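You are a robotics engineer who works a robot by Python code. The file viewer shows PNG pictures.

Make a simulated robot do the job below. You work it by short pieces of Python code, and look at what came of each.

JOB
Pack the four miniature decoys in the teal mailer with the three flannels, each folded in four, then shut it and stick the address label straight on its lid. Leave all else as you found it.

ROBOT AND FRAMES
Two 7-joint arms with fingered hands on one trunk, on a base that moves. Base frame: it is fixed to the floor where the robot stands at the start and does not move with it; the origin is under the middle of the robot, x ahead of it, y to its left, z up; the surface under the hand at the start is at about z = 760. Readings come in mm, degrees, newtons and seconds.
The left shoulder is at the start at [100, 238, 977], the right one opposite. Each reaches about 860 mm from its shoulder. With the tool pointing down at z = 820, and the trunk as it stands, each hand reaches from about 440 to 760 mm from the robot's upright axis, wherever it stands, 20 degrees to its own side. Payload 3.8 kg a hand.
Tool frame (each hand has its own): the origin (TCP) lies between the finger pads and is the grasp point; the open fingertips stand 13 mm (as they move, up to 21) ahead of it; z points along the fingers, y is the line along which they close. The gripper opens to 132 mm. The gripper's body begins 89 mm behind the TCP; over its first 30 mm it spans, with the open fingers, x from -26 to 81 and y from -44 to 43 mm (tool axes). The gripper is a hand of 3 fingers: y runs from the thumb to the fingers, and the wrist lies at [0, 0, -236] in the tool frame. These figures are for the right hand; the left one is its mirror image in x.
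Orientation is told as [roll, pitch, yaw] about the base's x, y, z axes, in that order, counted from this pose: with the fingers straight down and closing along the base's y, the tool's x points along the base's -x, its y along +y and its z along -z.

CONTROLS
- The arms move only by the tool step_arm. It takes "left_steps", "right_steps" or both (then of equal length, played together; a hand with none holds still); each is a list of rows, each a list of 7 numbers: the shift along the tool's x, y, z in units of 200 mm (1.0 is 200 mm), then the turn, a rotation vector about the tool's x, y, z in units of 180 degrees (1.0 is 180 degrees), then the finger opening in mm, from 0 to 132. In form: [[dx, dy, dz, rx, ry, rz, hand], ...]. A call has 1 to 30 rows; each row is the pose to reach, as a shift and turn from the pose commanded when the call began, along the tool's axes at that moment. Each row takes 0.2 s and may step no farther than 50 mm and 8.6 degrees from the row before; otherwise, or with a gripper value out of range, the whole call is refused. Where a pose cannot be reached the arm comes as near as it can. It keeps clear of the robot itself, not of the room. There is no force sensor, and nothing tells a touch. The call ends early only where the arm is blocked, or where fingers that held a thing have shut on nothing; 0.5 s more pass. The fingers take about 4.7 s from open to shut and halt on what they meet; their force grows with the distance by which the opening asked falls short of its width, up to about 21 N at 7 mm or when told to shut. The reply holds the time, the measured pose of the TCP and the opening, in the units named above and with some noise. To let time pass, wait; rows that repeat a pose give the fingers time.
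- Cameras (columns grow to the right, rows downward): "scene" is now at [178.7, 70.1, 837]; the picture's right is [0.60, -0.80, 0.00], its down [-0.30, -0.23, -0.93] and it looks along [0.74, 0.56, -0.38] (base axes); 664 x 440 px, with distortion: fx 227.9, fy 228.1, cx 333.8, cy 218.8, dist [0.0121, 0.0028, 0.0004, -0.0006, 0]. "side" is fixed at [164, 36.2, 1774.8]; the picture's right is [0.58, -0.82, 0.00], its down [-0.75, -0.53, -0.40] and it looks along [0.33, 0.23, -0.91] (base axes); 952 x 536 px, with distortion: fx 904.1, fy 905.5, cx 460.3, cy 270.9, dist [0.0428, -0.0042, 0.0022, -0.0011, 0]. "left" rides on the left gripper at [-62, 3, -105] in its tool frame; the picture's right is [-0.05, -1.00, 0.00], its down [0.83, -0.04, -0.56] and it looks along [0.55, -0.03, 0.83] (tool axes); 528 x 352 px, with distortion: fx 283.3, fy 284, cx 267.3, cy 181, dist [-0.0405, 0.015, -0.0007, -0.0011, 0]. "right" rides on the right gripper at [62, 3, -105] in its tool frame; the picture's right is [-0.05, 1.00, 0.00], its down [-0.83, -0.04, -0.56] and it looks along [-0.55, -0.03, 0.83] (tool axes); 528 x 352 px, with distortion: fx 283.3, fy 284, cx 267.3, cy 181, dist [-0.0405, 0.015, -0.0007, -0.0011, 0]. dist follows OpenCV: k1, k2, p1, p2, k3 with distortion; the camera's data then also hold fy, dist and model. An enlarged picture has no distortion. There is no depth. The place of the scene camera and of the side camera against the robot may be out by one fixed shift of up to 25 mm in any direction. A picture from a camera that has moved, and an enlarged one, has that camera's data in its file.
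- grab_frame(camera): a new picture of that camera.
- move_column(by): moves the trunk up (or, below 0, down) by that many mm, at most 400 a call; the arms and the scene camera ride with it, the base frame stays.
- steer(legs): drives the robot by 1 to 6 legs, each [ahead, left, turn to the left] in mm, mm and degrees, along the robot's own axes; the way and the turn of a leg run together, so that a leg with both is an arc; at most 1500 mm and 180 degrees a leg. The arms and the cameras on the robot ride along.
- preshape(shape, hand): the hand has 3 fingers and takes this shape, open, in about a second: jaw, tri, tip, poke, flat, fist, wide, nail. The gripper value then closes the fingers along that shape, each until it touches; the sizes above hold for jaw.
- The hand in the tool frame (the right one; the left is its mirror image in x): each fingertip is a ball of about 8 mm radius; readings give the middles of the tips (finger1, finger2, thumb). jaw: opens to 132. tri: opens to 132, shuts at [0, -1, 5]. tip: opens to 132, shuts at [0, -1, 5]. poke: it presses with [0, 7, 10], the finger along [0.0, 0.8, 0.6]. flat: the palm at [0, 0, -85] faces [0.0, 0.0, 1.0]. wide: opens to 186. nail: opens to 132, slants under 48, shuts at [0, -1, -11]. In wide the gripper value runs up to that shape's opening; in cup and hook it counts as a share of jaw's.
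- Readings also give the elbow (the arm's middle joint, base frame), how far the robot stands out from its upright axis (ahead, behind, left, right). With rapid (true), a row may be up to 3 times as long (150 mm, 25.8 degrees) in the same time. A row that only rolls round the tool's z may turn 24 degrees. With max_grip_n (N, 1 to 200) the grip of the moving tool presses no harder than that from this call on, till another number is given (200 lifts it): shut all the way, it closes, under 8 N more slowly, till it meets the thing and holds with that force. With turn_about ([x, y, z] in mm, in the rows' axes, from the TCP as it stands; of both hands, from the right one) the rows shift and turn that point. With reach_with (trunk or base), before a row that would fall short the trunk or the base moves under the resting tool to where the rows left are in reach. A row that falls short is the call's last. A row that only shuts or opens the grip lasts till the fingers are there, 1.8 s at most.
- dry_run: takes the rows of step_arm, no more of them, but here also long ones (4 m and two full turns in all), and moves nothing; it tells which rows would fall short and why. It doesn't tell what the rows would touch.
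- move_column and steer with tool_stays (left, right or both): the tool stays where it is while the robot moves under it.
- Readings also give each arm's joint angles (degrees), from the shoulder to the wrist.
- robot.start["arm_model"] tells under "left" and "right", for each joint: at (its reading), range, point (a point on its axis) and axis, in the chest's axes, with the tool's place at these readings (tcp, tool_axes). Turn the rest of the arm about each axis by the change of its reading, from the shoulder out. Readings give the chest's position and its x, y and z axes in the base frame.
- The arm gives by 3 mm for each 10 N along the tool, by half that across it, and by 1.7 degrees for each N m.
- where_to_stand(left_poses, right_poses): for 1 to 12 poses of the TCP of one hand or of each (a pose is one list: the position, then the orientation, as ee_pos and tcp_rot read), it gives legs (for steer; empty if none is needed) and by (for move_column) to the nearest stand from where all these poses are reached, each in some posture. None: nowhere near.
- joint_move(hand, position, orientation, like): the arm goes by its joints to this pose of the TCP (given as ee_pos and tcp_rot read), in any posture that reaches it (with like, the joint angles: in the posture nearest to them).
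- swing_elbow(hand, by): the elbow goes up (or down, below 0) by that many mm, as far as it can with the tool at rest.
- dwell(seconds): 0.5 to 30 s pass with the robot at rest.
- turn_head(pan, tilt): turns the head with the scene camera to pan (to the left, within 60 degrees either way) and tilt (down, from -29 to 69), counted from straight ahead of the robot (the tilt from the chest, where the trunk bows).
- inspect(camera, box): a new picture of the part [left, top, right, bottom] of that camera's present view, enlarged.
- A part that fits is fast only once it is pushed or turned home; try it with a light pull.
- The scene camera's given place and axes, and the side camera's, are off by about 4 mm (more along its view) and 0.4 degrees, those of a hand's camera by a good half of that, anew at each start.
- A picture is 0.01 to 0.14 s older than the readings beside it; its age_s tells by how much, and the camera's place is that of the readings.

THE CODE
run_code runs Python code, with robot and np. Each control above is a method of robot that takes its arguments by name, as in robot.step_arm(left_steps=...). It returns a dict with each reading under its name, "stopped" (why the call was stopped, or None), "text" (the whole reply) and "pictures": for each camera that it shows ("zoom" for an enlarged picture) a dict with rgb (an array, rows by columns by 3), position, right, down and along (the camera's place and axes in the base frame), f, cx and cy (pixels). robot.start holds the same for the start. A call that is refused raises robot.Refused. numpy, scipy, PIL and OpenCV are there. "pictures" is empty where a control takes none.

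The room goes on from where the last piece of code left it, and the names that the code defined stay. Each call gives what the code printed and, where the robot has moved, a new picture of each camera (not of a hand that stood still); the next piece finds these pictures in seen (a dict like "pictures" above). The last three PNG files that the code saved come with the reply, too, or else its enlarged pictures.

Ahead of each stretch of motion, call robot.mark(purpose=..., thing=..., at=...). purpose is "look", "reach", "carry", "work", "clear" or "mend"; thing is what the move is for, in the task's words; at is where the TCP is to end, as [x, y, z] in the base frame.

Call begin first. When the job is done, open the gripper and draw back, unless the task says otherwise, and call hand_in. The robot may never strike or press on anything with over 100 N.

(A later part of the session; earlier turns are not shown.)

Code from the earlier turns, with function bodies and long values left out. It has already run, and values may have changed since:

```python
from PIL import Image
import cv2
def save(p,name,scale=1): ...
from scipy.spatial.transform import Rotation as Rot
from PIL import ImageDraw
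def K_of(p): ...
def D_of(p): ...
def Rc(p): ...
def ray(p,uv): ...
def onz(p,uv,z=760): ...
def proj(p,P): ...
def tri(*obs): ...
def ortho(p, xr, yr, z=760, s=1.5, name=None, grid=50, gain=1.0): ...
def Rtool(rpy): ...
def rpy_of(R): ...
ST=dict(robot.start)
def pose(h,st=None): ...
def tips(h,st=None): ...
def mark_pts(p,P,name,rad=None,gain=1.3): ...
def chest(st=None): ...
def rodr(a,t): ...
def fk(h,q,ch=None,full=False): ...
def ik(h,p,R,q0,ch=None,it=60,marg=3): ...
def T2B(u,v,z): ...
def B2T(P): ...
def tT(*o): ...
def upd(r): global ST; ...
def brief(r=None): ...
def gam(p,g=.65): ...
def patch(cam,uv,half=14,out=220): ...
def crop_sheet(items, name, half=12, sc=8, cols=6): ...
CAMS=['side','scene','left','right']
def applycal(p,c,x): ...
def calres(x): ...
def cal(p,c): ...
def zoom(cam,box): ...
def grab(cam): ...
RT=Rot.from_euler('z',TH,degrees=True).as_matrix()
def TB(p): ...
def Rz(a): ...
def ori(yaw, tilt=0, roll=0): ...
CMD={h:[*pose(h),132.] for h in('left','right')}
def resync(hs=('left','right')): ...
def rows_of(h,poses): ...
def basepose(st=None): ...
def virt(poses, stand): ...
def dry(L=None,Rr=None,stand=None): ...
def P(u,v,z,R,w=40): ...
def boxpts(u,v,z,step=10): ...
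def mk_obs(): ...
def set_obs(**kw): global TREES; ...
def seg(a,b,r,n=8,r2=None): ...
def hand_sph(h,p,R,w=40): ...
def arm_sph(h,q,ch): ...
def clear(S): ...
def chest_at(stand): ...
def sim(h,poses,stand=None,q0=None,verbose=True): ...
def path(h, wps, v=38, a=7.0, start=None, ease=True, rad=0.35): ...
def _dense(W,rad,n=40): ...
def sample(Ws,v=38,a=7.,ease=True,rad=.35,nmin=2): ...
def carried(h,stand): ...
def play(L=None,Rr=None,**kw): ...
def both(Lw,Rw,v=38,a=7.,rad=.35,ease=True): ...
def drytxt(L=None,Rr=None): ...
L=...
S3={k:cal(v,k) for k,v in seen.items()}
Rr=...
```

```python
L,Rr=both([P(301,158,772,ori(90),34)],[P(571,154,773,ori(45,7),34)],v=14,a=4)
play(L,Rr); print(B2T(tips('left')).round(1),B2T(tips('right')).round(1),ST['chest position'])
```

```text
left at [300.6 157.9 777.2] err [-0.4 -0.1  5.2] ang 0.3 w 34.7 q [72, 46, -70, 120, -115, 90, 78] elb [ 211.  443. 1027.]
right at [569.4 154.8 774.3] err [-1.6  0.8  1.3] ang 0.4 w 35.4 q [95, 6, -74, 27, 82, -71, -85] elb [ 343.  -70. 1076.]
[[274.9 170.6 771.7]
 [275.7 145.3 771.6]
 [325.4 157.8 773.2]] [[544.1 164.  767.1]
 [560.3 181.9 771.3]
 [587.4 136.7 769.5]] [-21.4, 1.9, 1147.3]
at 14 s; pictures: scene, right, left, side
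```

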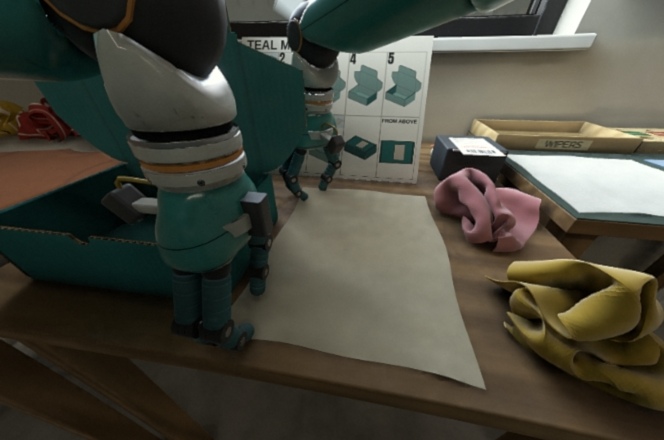

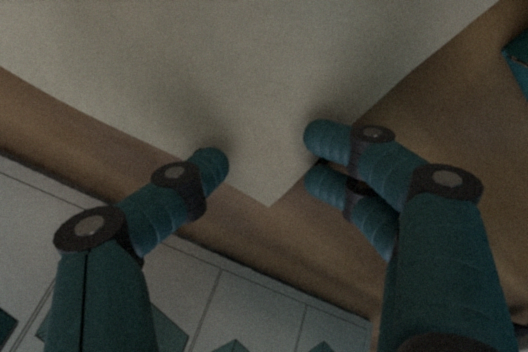

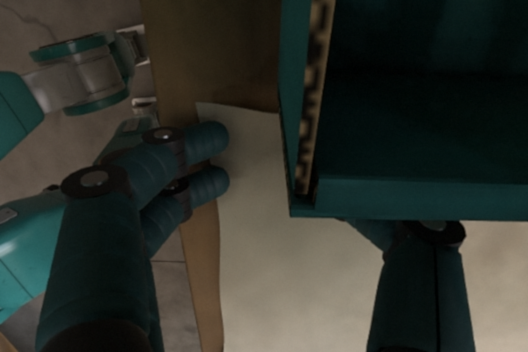

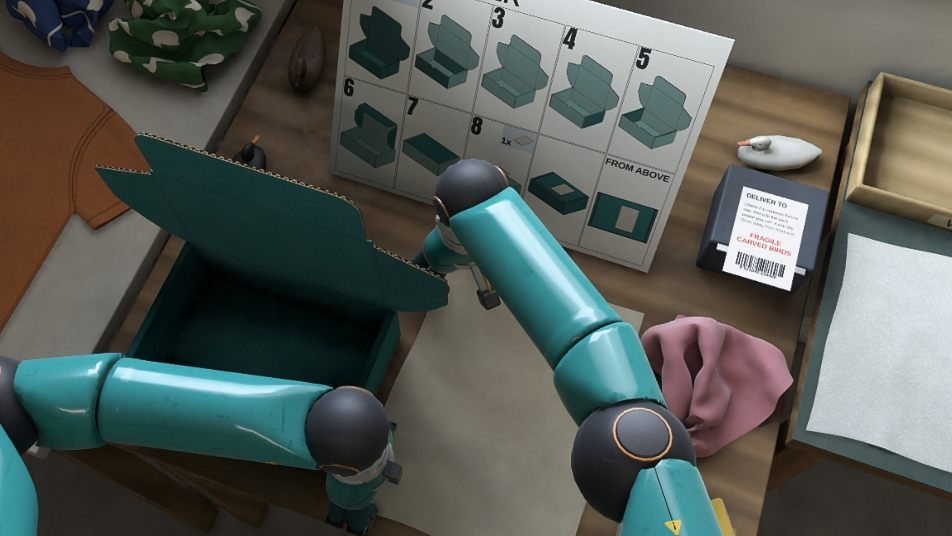

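```python
robot.mark(purpose='work',thing='beige flannel',at=list(TB([571,154,772])))
L=[P(301,158,774.7,ori(90),0)]*8; Rr=[P(571,154,772,ori(45,7),0)]*8
play(L,Rr); print(ST['left_fingertips'],ST['right_fingertips'])
```

```text
left at [301.9 157.  777.4] err [ 0.9 -1.   2.7] ang 0.6 w 5.3 q [72, 46, -70, 121, -115, 90, 78] elb [ 212.  442. 1027.]
right at [570.7 153.8 772.4] err [-0.3 -0.2  0.4] ang 0.1 w 0.0 q [95, 6, -74, 27, 81, -71, -84] elb [ 343.  -70. 1075.]
[[-12.0, -0.7, 4.2], [11.9, -0.1, 3.5], [-0.5, -19.9, 4.6]] [[11.5, 8.1, 1.0], [-12.1, 3.4, 4.0], [-0.5, 2.9, 0.9]]
at 17 s; pictures: scene, right, left, side
```

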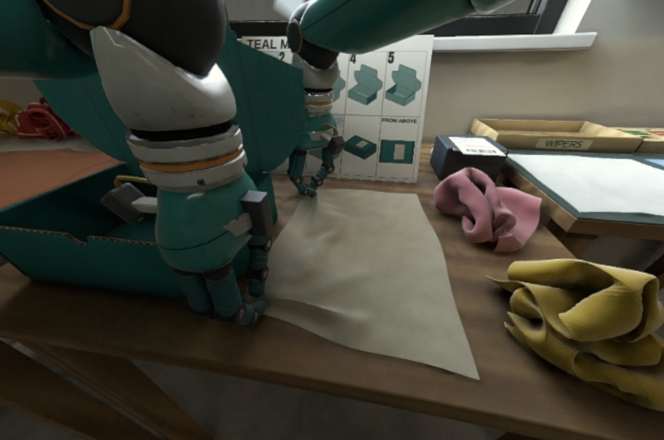

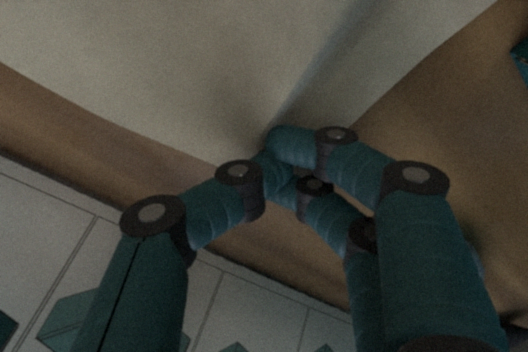

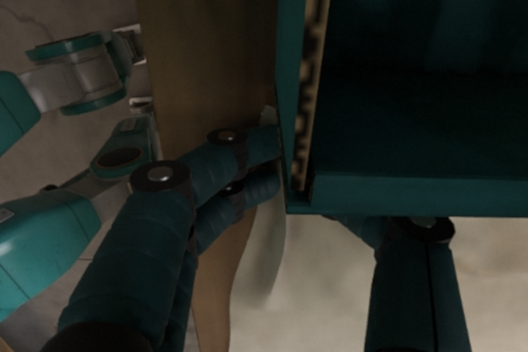

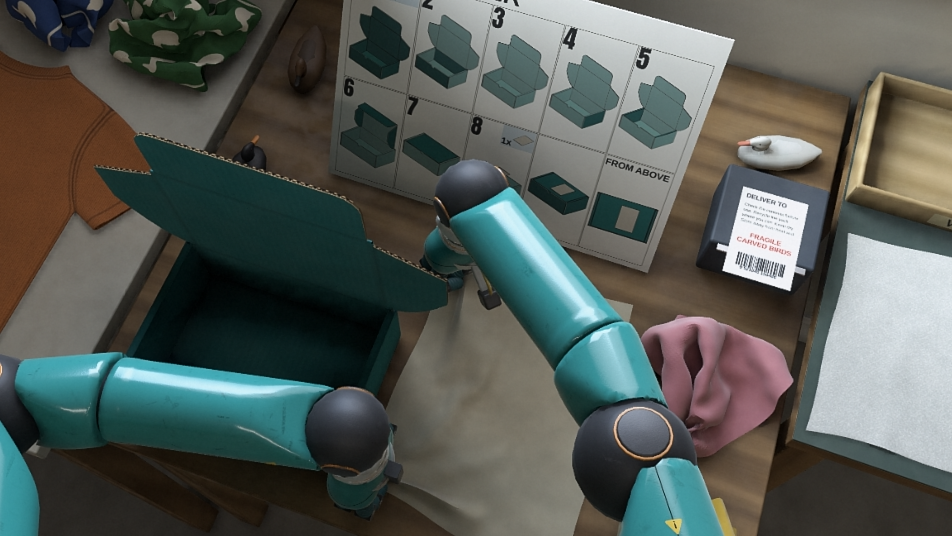

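```python
robot.mark(purpose='work',thing='beige flannel, first fold',at=list(TB([571,115,820])))
L,Rr=both([P(301,154,795,ori(90),0),P(301,120,825,ori(90),0)],[P(571,150,792,ori(45,7),0),P(571,116,822,ori(50,5),0)],v=18,a=4)
play(L,Rr); print(ST['left_fingertips'],ST['right_fingertips'])
```

```text
left at [300.8 120.3 825.1] err [-0.2  0.3  0.1] ang 0.2 w 2.4 q [78, 41, -66, 122, -109, 96, 84] elb [ 241.  412. 1041.]
right at [570.9 116.  822.8] err [-0.1 -0.   0.8] ang 0.1 w 1.4 q [97, 19, -76, 46, 84, -77, -83] elb [ 374. -131. 1103.]
[[-11.9, -4.2, 3.0], [12.3, -1.9, 3.2], [0.2, -14.3, 3.3]] [[11.9, 16.1, 4.9], [-12.2, 3.4, 4.8], [0.3, -1.9, 0.8]]
at 18 s; pictures: scene, right, left, side
```

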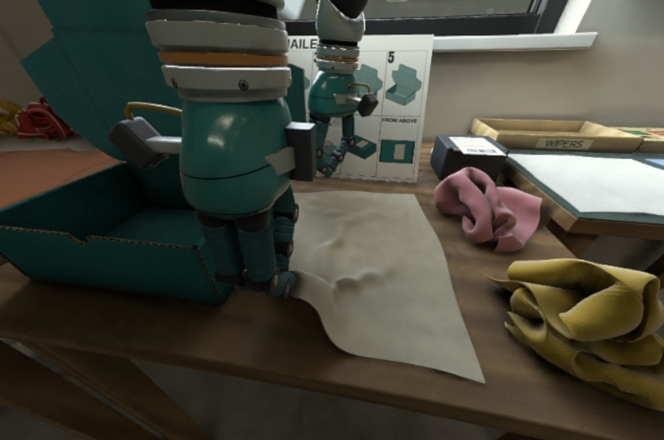

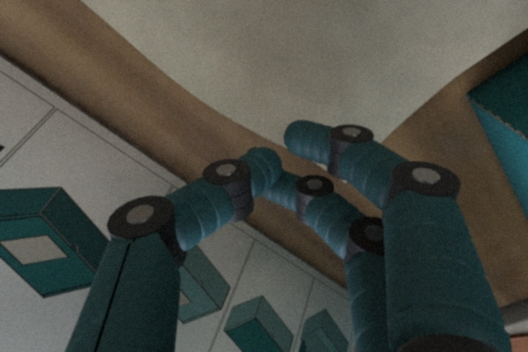

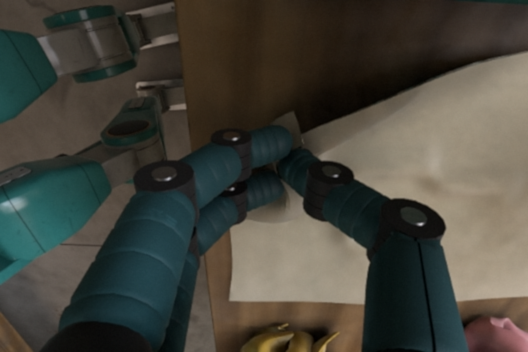

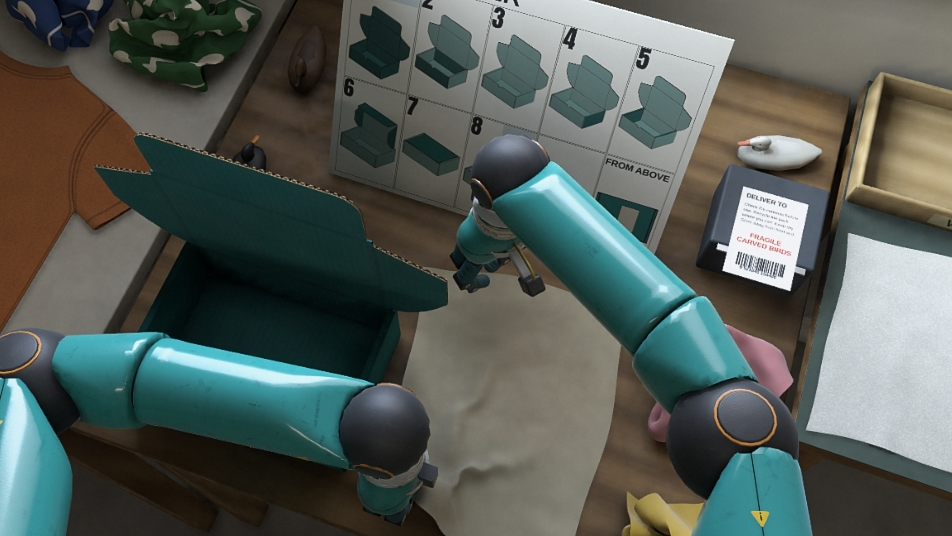

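```python
def orthoT(p,ur,vr,z=761,s=2.,grid=50,g=.7,pts=None):
    H=int((ur[1]-ur[0])*s);W=int((vr[1]-vr[0])*s)
    U,V=np.meshgrid(ur[1]-(np.arange(H)+.5)/s,vr[1]-(np.arange(W)+.5)/s,indexing='ij')
    uv=proj(p,np.c_[U.ravel(),V.ravel(),np.full(U.size,z)]@RT.T).reshape(H,W,2).astype(np.float32)
    im=cv2.remap(gam(p,g),uv[...,0],uv[...,1],cv2.INTER_CUBIC)
    I=Image.fromarray(im);d=ImageDraw.Draw(I,'RGBA')
    for x in range(int(np.ceil(ur[0]/grid))*grid,int(ur[1]),grid):
        y=(ur[1]-x)*s; d.line([(0,y),(W,y)],fill=(0,255,255,70)); d.text((2,y-11),str(x),fill=(0,255,255,255))
    for y in range(int(np.ceil(vr[0]/grid))*grid,int(vr[1]),grid):
        x=(vr[1]-y)*s; d.line([(x,0),(x,H)],fill=(0,255,255,70)); d.text((x+2,2),str(y),fill=(0,255,255,255))
    if pts is not None:
        for q in pts:
            x,y=(vr[1]-q[1])*s,(ur[1]-q[0])*s; d.ellipse([x-3,y-3,x+3,y+3],outline=(255,0,0,255))
    return I
def hcat(ims,name):
    ims=[Image.fromarray(i) if isinstance(i,np.ndarray) else i for i in ims]
    I=Image.new('RGB',(sum(i.width for i in ims),max(i.height for i in ims)));x=0
    for i in ims: I.paste(i,(x,0));x+=i.width
    I.save(name)
def allpics(): return {c:grab(c) for c in CAMS}
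A=allpics()
hcat([orthoT(A[c],(230,680),(-130,250),s=1.6) for c in('side','scene','right')],'a.png')
z=zoom('left',[180,70,400,250]); save(gam(z),'b.png',1.5)
```

```text
at 18 s; pictures: a.png, b.png
```

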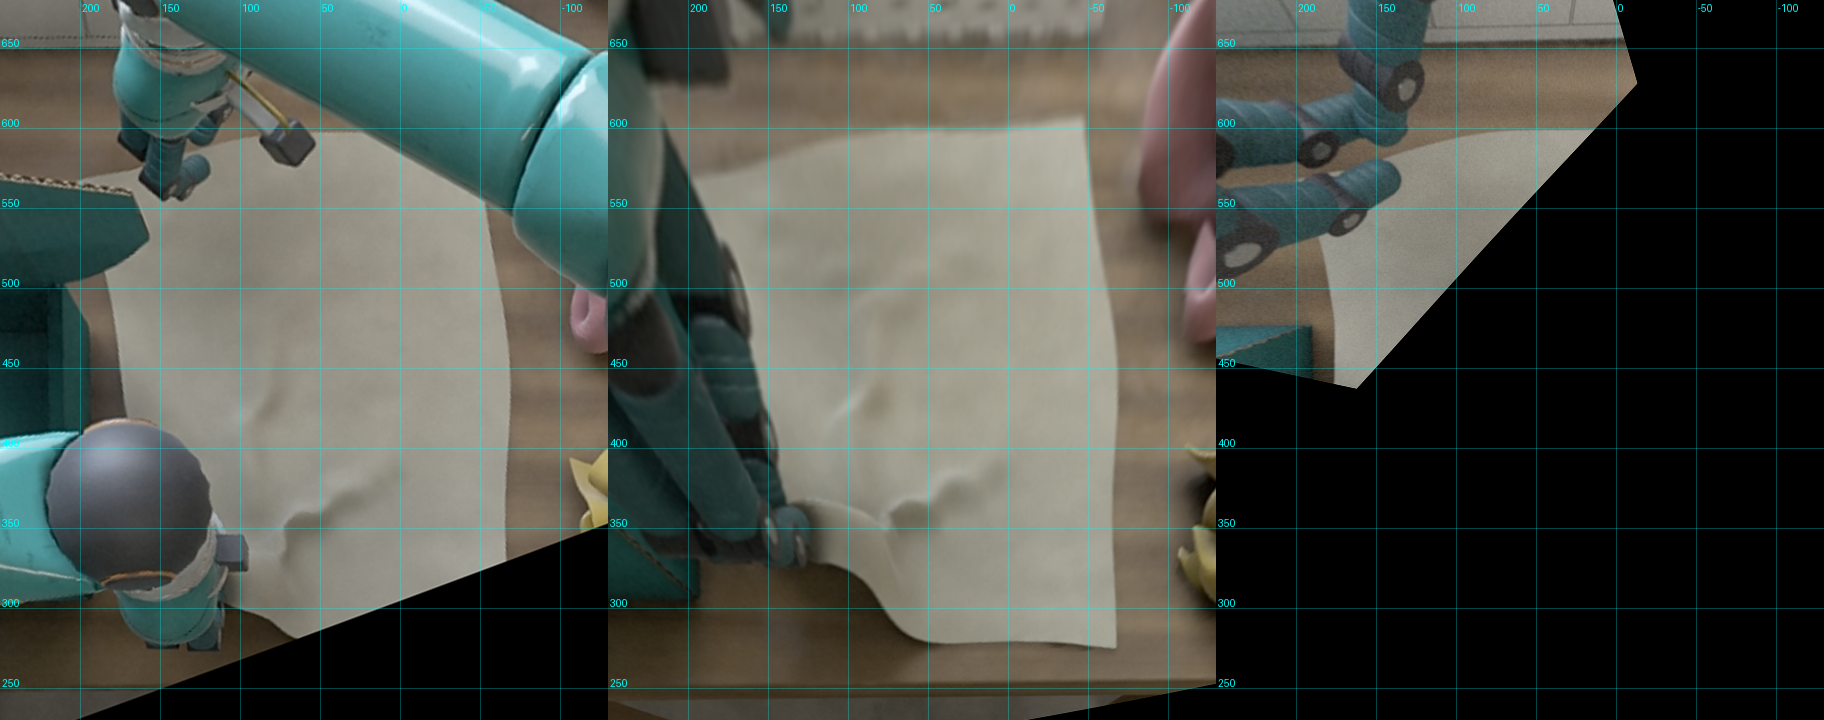

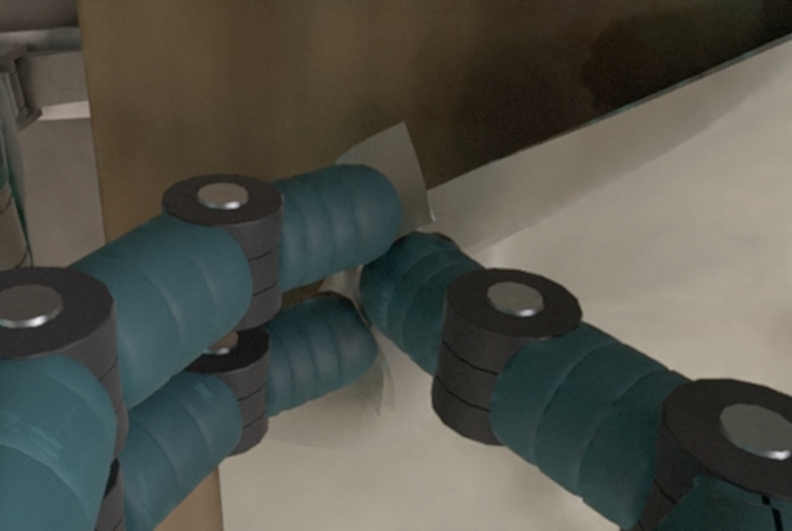

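```python
for stand in [(-15,0,17),(-20,-10,20),(-5,5,14)]:
    print(stand)
    L=path('left',[P(301,120,825,ori(90),0),P(301,40,860,ori(90),0),P(301,-45,780,ori(90),0)])
    Rr=path('right',[P(552,160,800,ori(45,0),46),P(552,160,770,ori(45,0),46)])
    sim('left',L,stand); sim('right',Rr,stand)
    print(dry(L,None,stand)['text'].split('\n')[0]); print(dry(None,Rr,stand)['text'].split('\n')[0])
```

```text
(-15, 0, 17)
left ikerr 0.2 head 133 qend [  84.    6.  -76.   96. -116.   93.   88.] {'hyellow': (32, 6)}
right ikerr 0.2 head 241 qend [ 93.  18. -78.  46.  84. -77. -70.] {'hbox': (26, 2), 'hlid': (15, 3), 'alid': (30, 3)}
every row is in reach
every row is in reach
(-20, -10, 20)
left ikerr 0.2 head 134 qend [  85.    5.  -76.   94. -115.   93.   84.] {'hyellow': (32, 6)}
right ikerr 0.2 head 252 qend [ 92.  21. -78.  48.  84. -77. -69.] {'hbox': (26, 2), 'hlid': (15, 3), 'alid': (31, 3)}
every row is in reach
every row is in reach
(-5, 5, 14)
left ikerr 0.2 head 129 qend [  83.    8.  -76.   99. -116.   94.   92.] {'hyellow': (32, 6)}
right ikerr 0.2 head 227 qend [ 94.  15. -78.  45.  83. -77. -71.] {'hbox': (26, 2), 'hlid': (15, 3), 'alid': (29, 3)}
every row is in reach
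every row is in reach
at 18 s; pictures: scene, side
```

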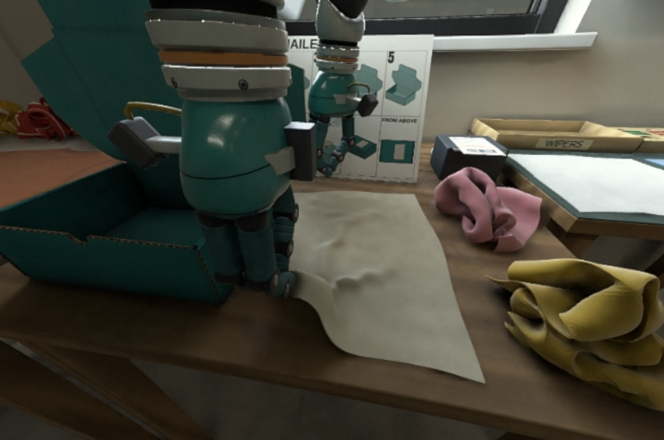

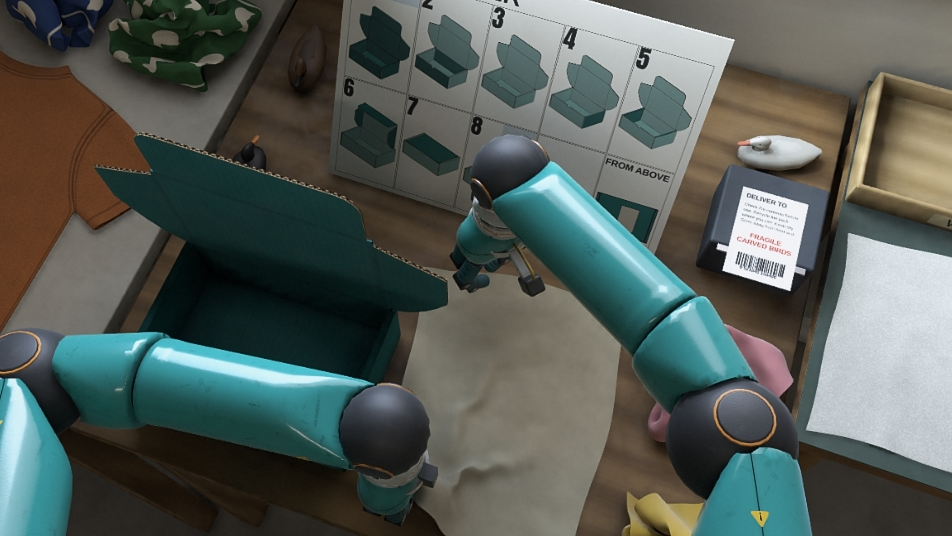

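```python
robot.mark(purpose='mend',thing='beige flannel',at=list(TB([544,160,771])))
upd(robot.steer(legs=[[16,-8,7]],tool_stays='both')); brief(); resync(); 
Rr=path('right',[P(548,155,805,ori(88,0),44),P(544,160,790,ori(90,0),44),P(544,160,771,ori(90,0),44)],v=14,a=7)
print(len(Rr)); sim('right',Rr)
play(None,Rr); print(B2T(tips('right')).round(1))
```

```text
left T [300.9 119.6 824.7] rot [-0.1, -0.2, 105.1] w 2.4 tip q [79.6, 34.7, -68.5, 119.5, -109.7, 96.6, 81.2] elbT [ 227.  408. 1038.]
right T [571.5 114.8 822.5] rot [-0.1, -5.1, 65.2] w 0.0 tip q [93.1, 33.0, -75.0, 66.0, 82.2, -77.2, -70.7] elbT [ 427. -166. 1103.]
t 20.6 base [-14.5, -2.6, 31.6] chest [-2.6, 4.5, 1146.6] [0.8135, 0.5043, -0.2897] stopped None
10
right ikerr 0.3 head 244 qend [  93.   19.  -78.   49.   84.  -77. -113.] {'hbox': (20, 7), 'hlid': (20, 6), 'alid': (25, 9)}
right at [543.1 160.5 773.2] err [-0.9  0.5  2.2] ang 0.4 w 45.9 q [93, 19, -76, 49, 82, -78, -114] elb [ 401.  -94. 1075.]
[[513.4 148.8 768.1]
 [511.6 171.8 768.6]
 [573.9 161.2 768.9]]
at 23 s; pictures: scene, right, side
```

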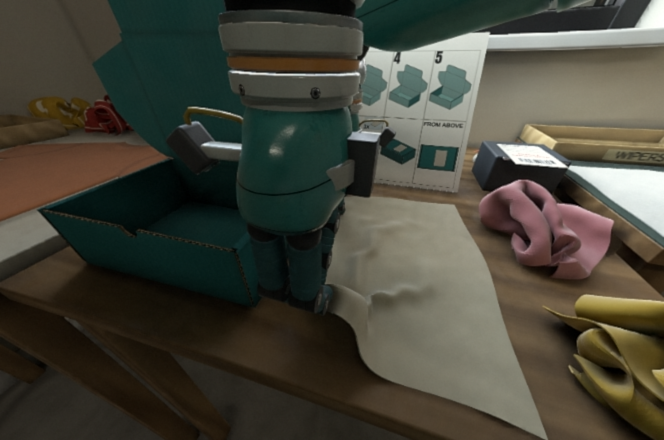

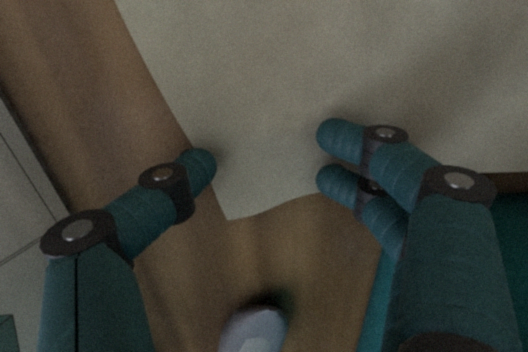

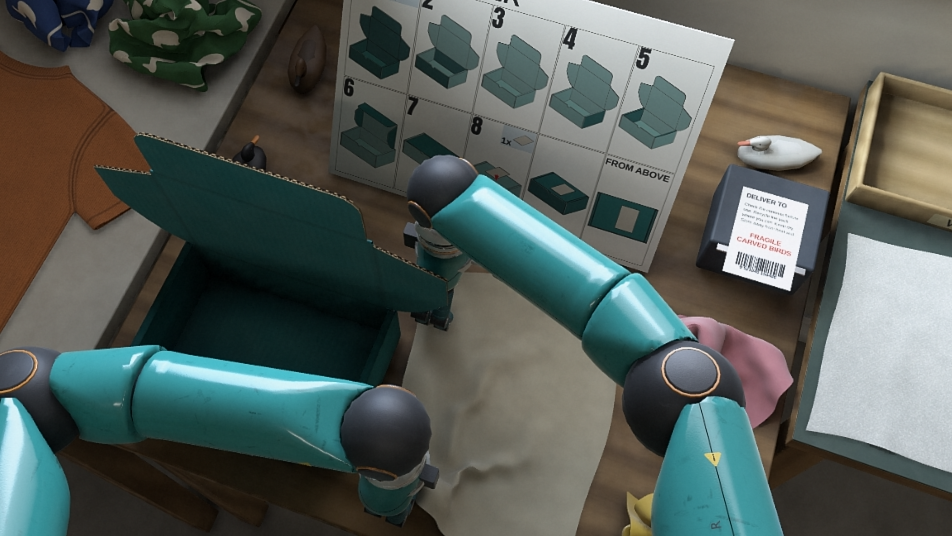

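```python
robot.mark(purpose='work',thing='beige flannel, first fold',at=list(TB([548,120,822])))
play(None,[P(544,160,770.5,ori(90),0)]*2); print(ST['right_fingertips'],ST['t'])
z=zoom('right',[170,80,390,240]); save(gam(z),'a.png',1.5)
Rr=path('right',[P(544,156,793,ori(90),0),P(548,120,822,ori(90),0)],v=18)
play(None,Rr); print(ST['right_fingertips'])
```

```text
right at [543.  160.5 771.9] err [-1.   0.5  1.4] ang 0.4 w 7.8 q [92, 19, -77, 49, 82, -78, -114] elb [ 402.  -93. 1074.]
[[11.9, 15.1, 3.9], [-11.8, 17.6, 2.7], [0.3, 4.1, -0.1]] 26.6
right at [548.1 120.1 822.5] err [0.1 0.1 0.5] ang 0.2 w 6.6 q [94, 30, -76, 64, 85, -82, -109] elb [ 424. -148. 1105.]
[[11.9, 15.1, 3.9], [-11.9, 16.8, 2.5], [0.3, 4.1, -0.1]]
at 28 s; pictures: scene, right, side, a.png
```

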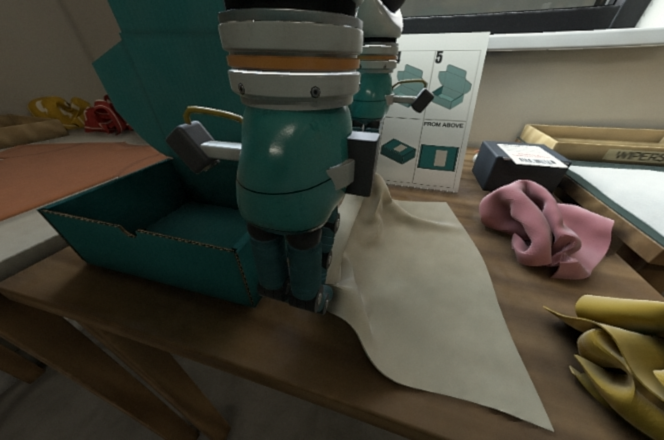

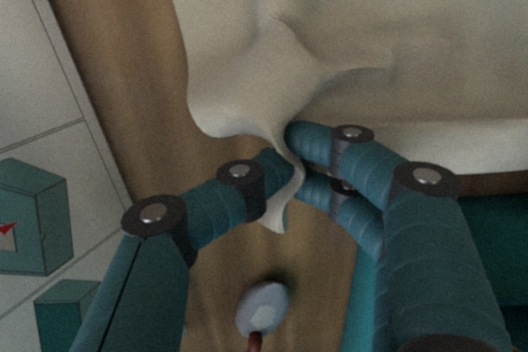

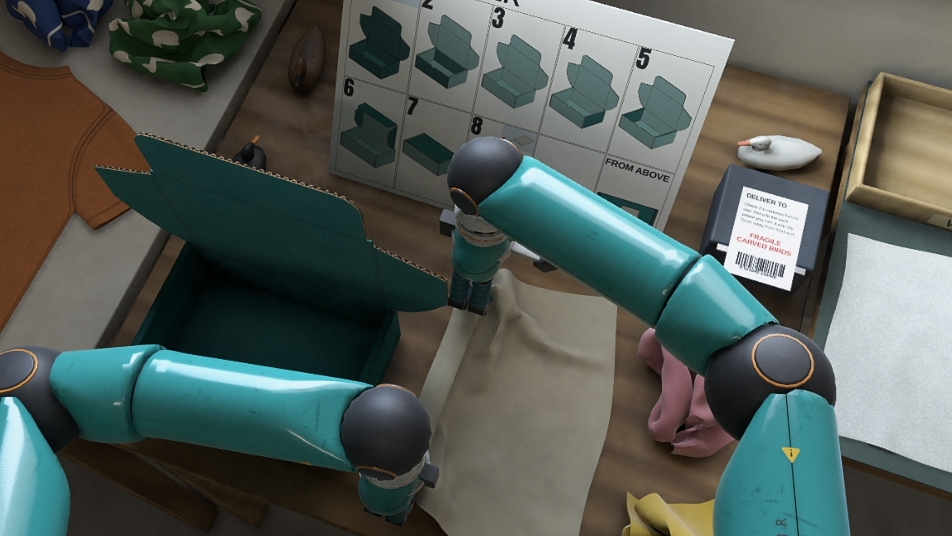

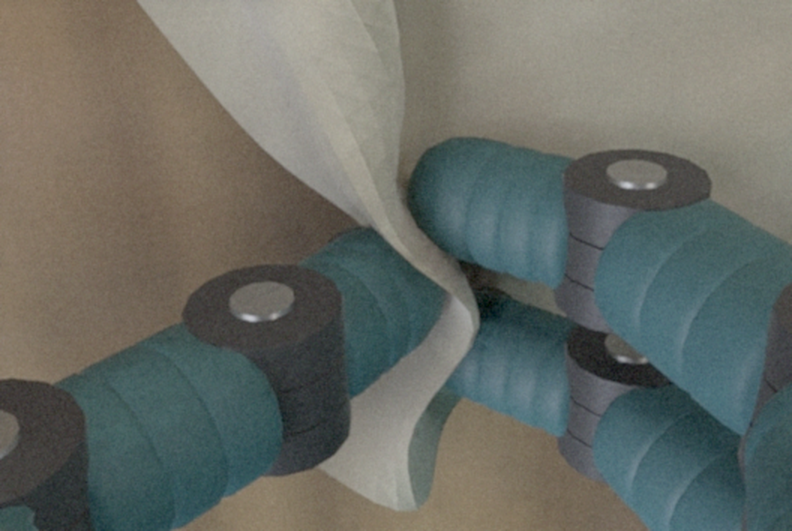

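```python
L,Rr=both([P(306,90,870,ori(90,8),0),P(312,35,860,ori(90,20),0),P(314,10,805,ori(90,28),0)],
          [P(556,90,870,ori(90,8),0),P(563,40,860,ori(90,20),0),P(565,22,805,ori(90,28),0)],v=22,a=4,rad=.45)
print(len(L)); sim('left',L); sim('right',Rr)
t=dry(L,Rr)['text']; print(t.split('\n')[0])
if t.startswith('every'):
    robot.mark(purpose='work',thing='beige flannel, first fold',at=list(TB([565,22,805])))
    play(L,Rr)
    A=allpics(); hcat([orthoT(A[c],(230,680),(-130,250),s=1.6) for c in('side','scene')],'a.png')
```

```text
10
left ikerr 0.3 head 136 qend [  94.   -2.  -83.   83. -108.  111.   88.] {}
right ikerr 0.2 head 298 qend [  73.   57.  -63.   87.   93.  -57. -125.] {'hlid': (29, 0), 'hpink': (28, 9)}
every row is in reach
left at [314.9  10.2 804.8] err [ 0.9  0.2 -0.2] ang 0.3 w 2.2 q [107, -2, -94, 83, -94, 98, 91] elb [ 288.  180. 1115.]
right at [565.3  21.8 805.2] err [ 0.3 -0.2  0.2] ang 0.3 w 6.6 q [73, 57, -64, 86, 93, -56, -125] elb [ 398. -330. 1070.]
at 31 s; pictures: scene, right, left, side, a.png
```

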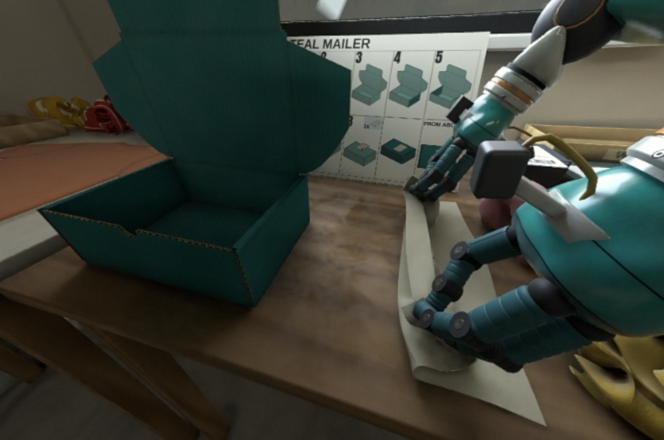

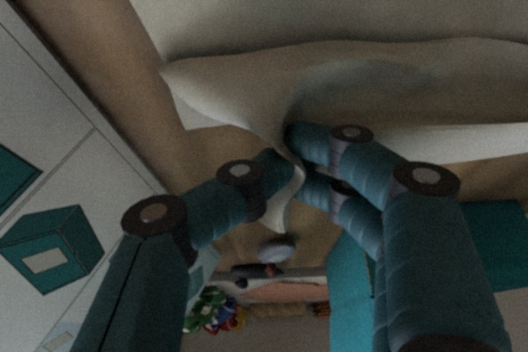

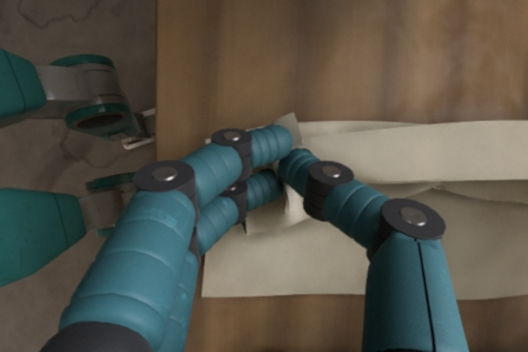

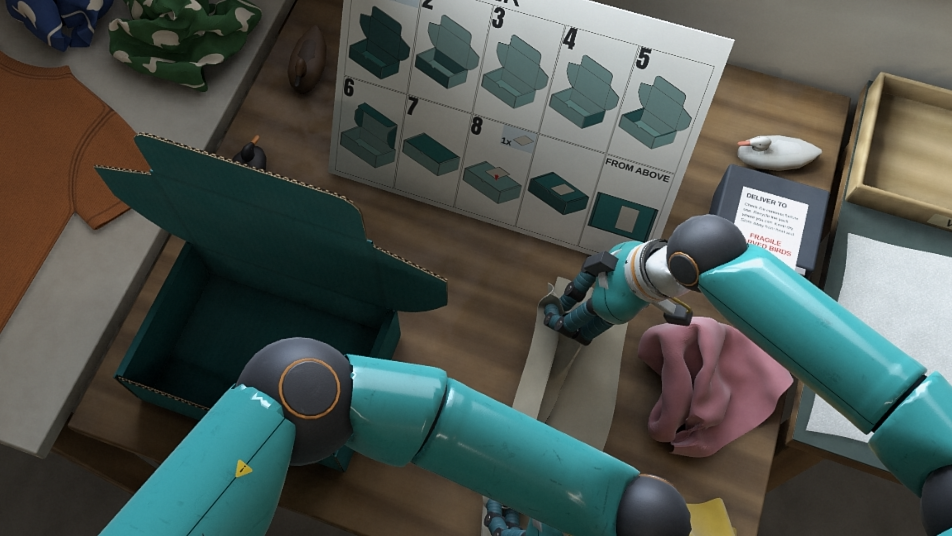

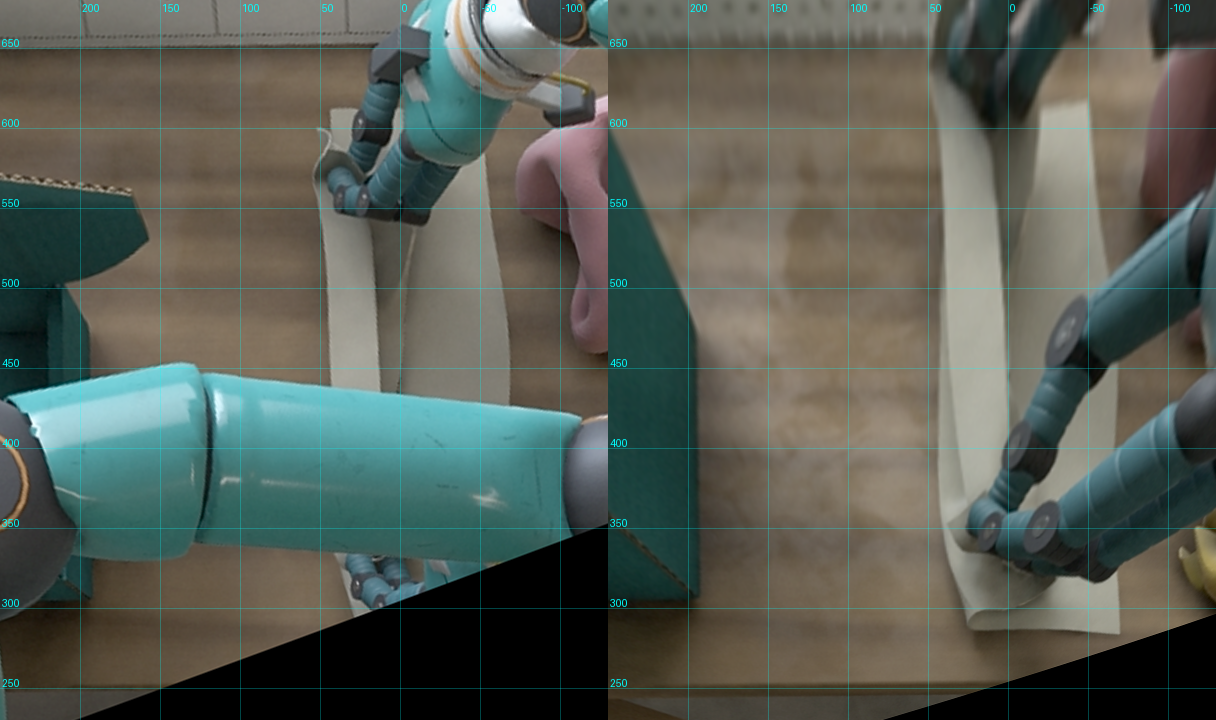

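```python
robot.mark(purpose='mend',thing='beige flannel, first fold',at=list(TB([565,22,795])))
L,Rr=both([P(314,50,838,ori(90,22),0),P(314,100,828,ori(90,18),0)],
          [P(565,58,838,ori(90,22),0),P(565,110,828,ori(90,18),0)],v=20,a=4,rad=.45)
play(L,Rr)
A=allpics(); hcat([orthoT(A[c],(230,680),(-130,250),s=1.6) for c in('side','scene')],'a.png')
```

```text
left at [313.8  99.7 827.9] err [-0.2 -0.3 -0.1] ang 0.3 w 2.2 q [104, 22, -91, 107, -96, 92, 91] elb [ 290.  312. 1139.]
right at [564.5 110.5 828. ] err [-0.5  0.5  0. ] ang 0.0 w 6.6 q [86, 42, -68, 75, 87, -68, -114] elb [ 426. -226. 1086.]
at 33 s; pictures: scene, right, left, side, a.png
```

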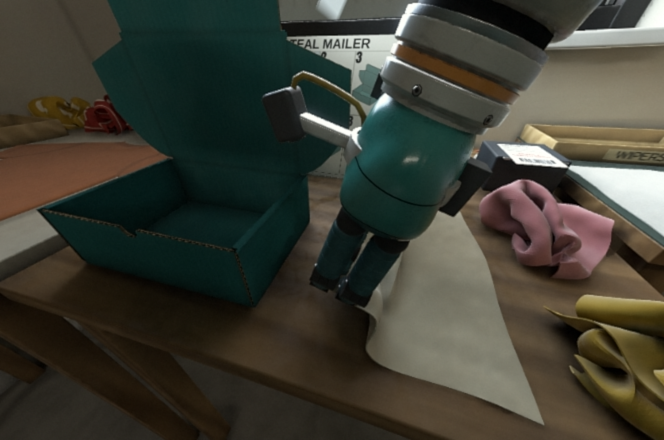

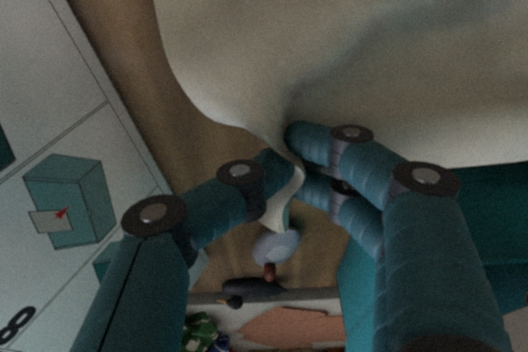

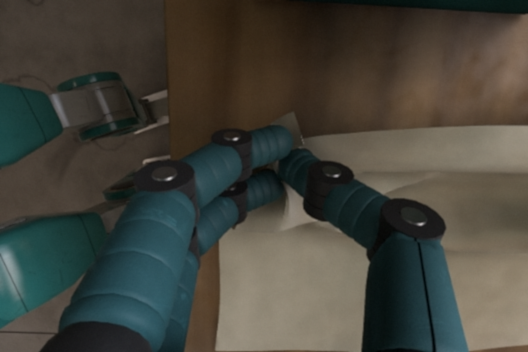

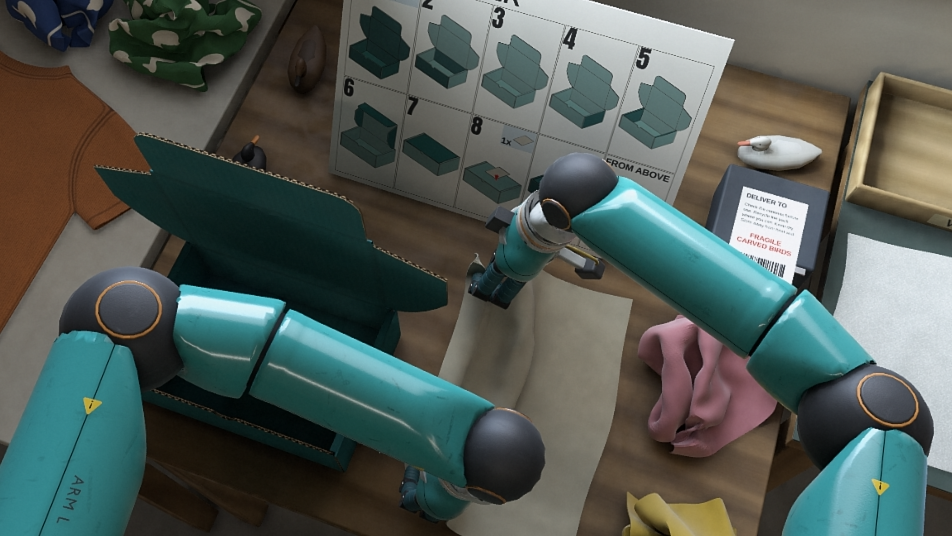

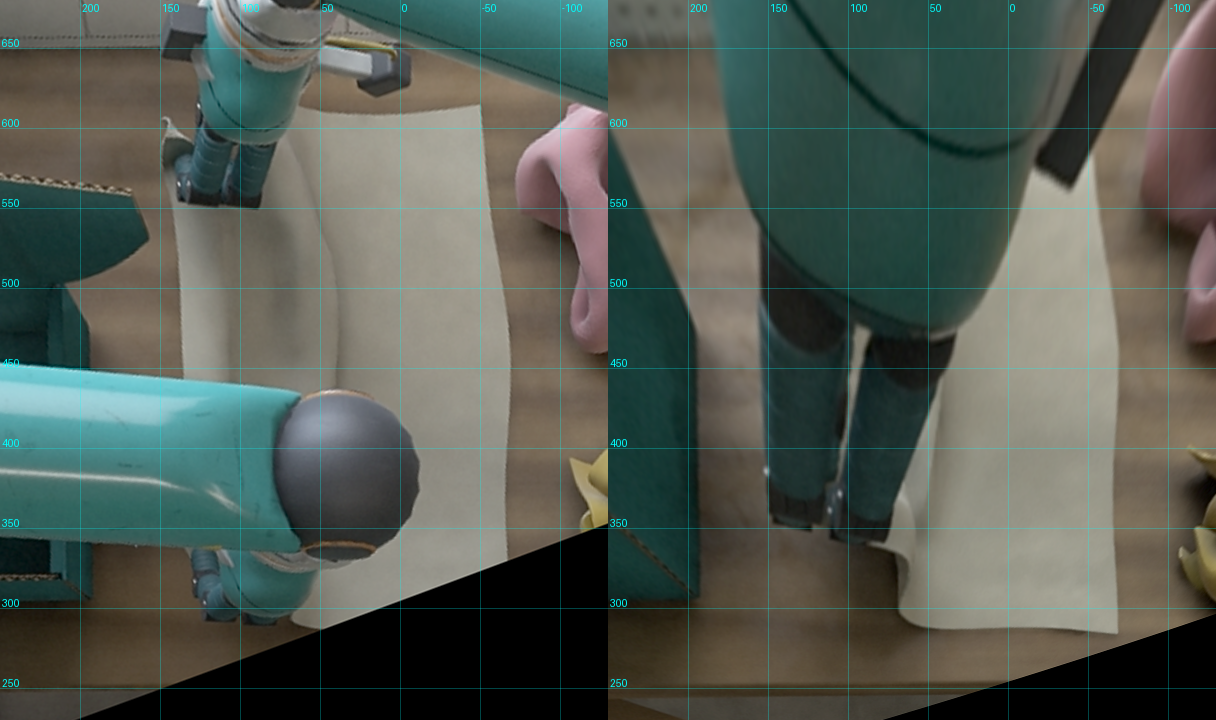

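```python
robot.mark(purpose='work',thing='beige flannel, first fold',at=list(TB([572,12,788])))
L,Rr=both([P(317,55,830,ori(90,24),0),P(320,20,810,ori(90,30),0),P(321,0,788,ori(90,32),0)],
          [P(568,66,828,ori(90,24),0),P(571,32,808,ori(90,30),0),P(572,12,787,ori(90,32),0)],v=18,a=4,rad=.45)
sim('left',L); sim('right',Rr)
t=dry(L,Rr)['text']; print(t.split('\n')[0])
if t.startswith('every'):
    play(L,Rr)
    A=allpics(); hcat([orthoT(A[c],(230,680),(-130,250),s=1.6) for c in('side','scene')],'a.png')
```

```text
left ikerr 0.3 head 136 qend [106.  -8. -96.  73. -94. 100.  87.] {'hyellow': (21, 7)}
right ikerr 0.2 head 337 qend [  68.   57.  -60.   84.   96.  -53. -132.] {'hpink': (2, 7)}
every row is in reach
left at [321.4   0.  788.1] err [0.4 0.  0.1] ang 0.2 w 2.2 q [106, -8, -96, 73, -94, 100, 87] elb [ 278.  148. 1100.]
right at [572.1  12.  787.1] err [0.1 0.  0.1] ang 0.3 w 6.6 q [69, 57, -61, 84, 96, -54, -132] elb [ 390. -339. 1052.]
at 35 s; pictures: scene, right, left, side, a.png
```

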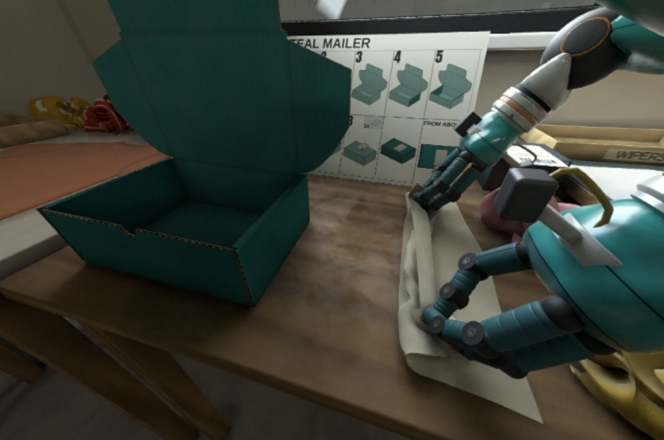

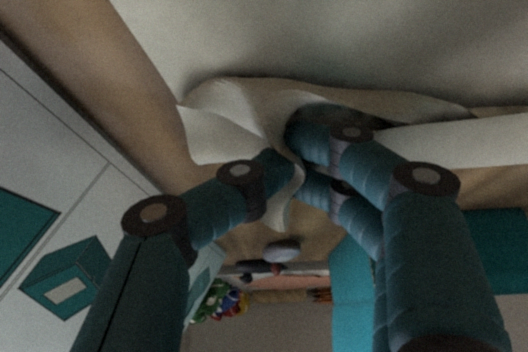

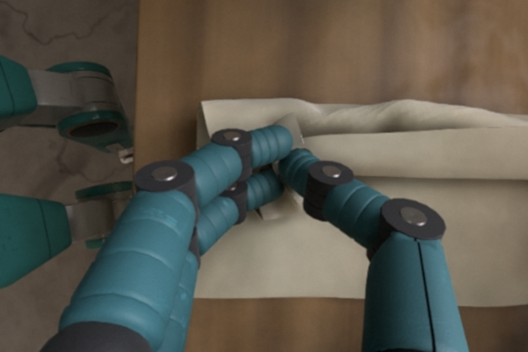

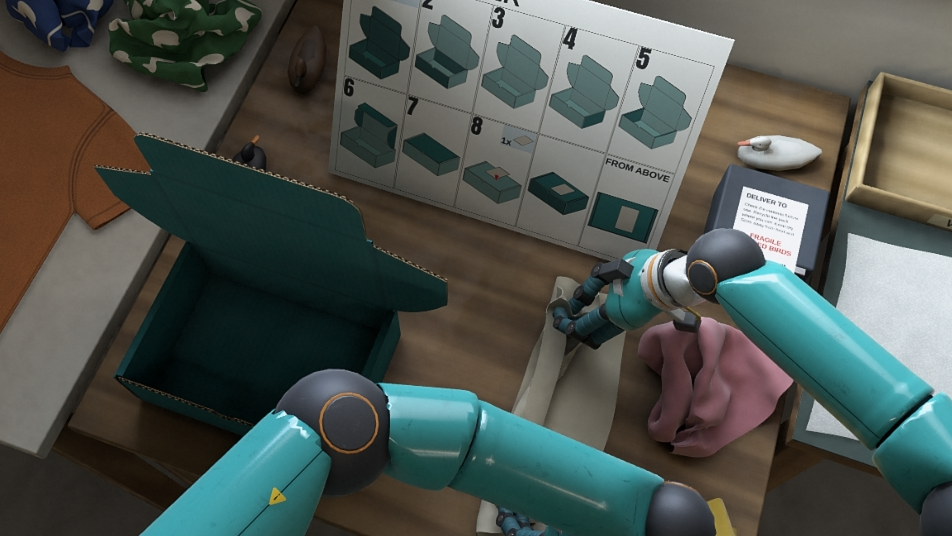

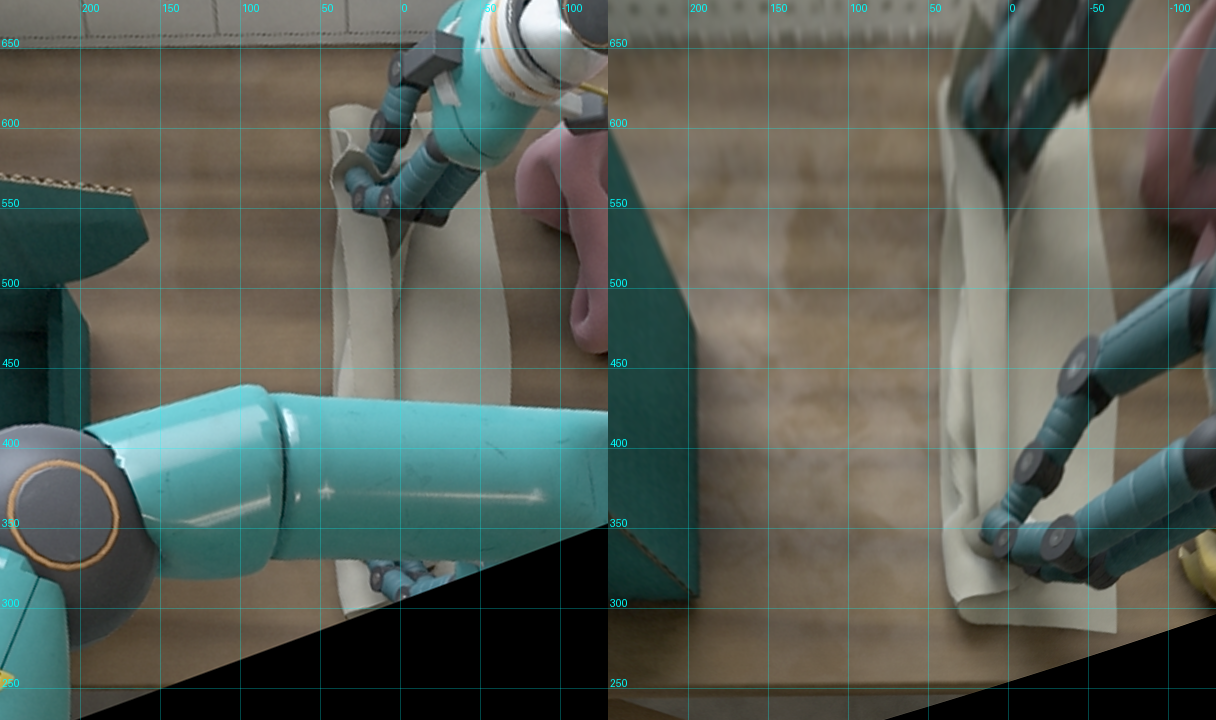

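```python
z=zoom('scene',[370,270,570,440]); save(gam(z),'a.png',1.6)
z2=zoom('side',[480,250,680,430]); save(gam(z2),'b.png',1.2)
z3=zoom('right',[130,30,430,230]); save(gam(z3),'c.png',2)
```

```text
at 35 s; pictures: a.png, b.png, c.png
```

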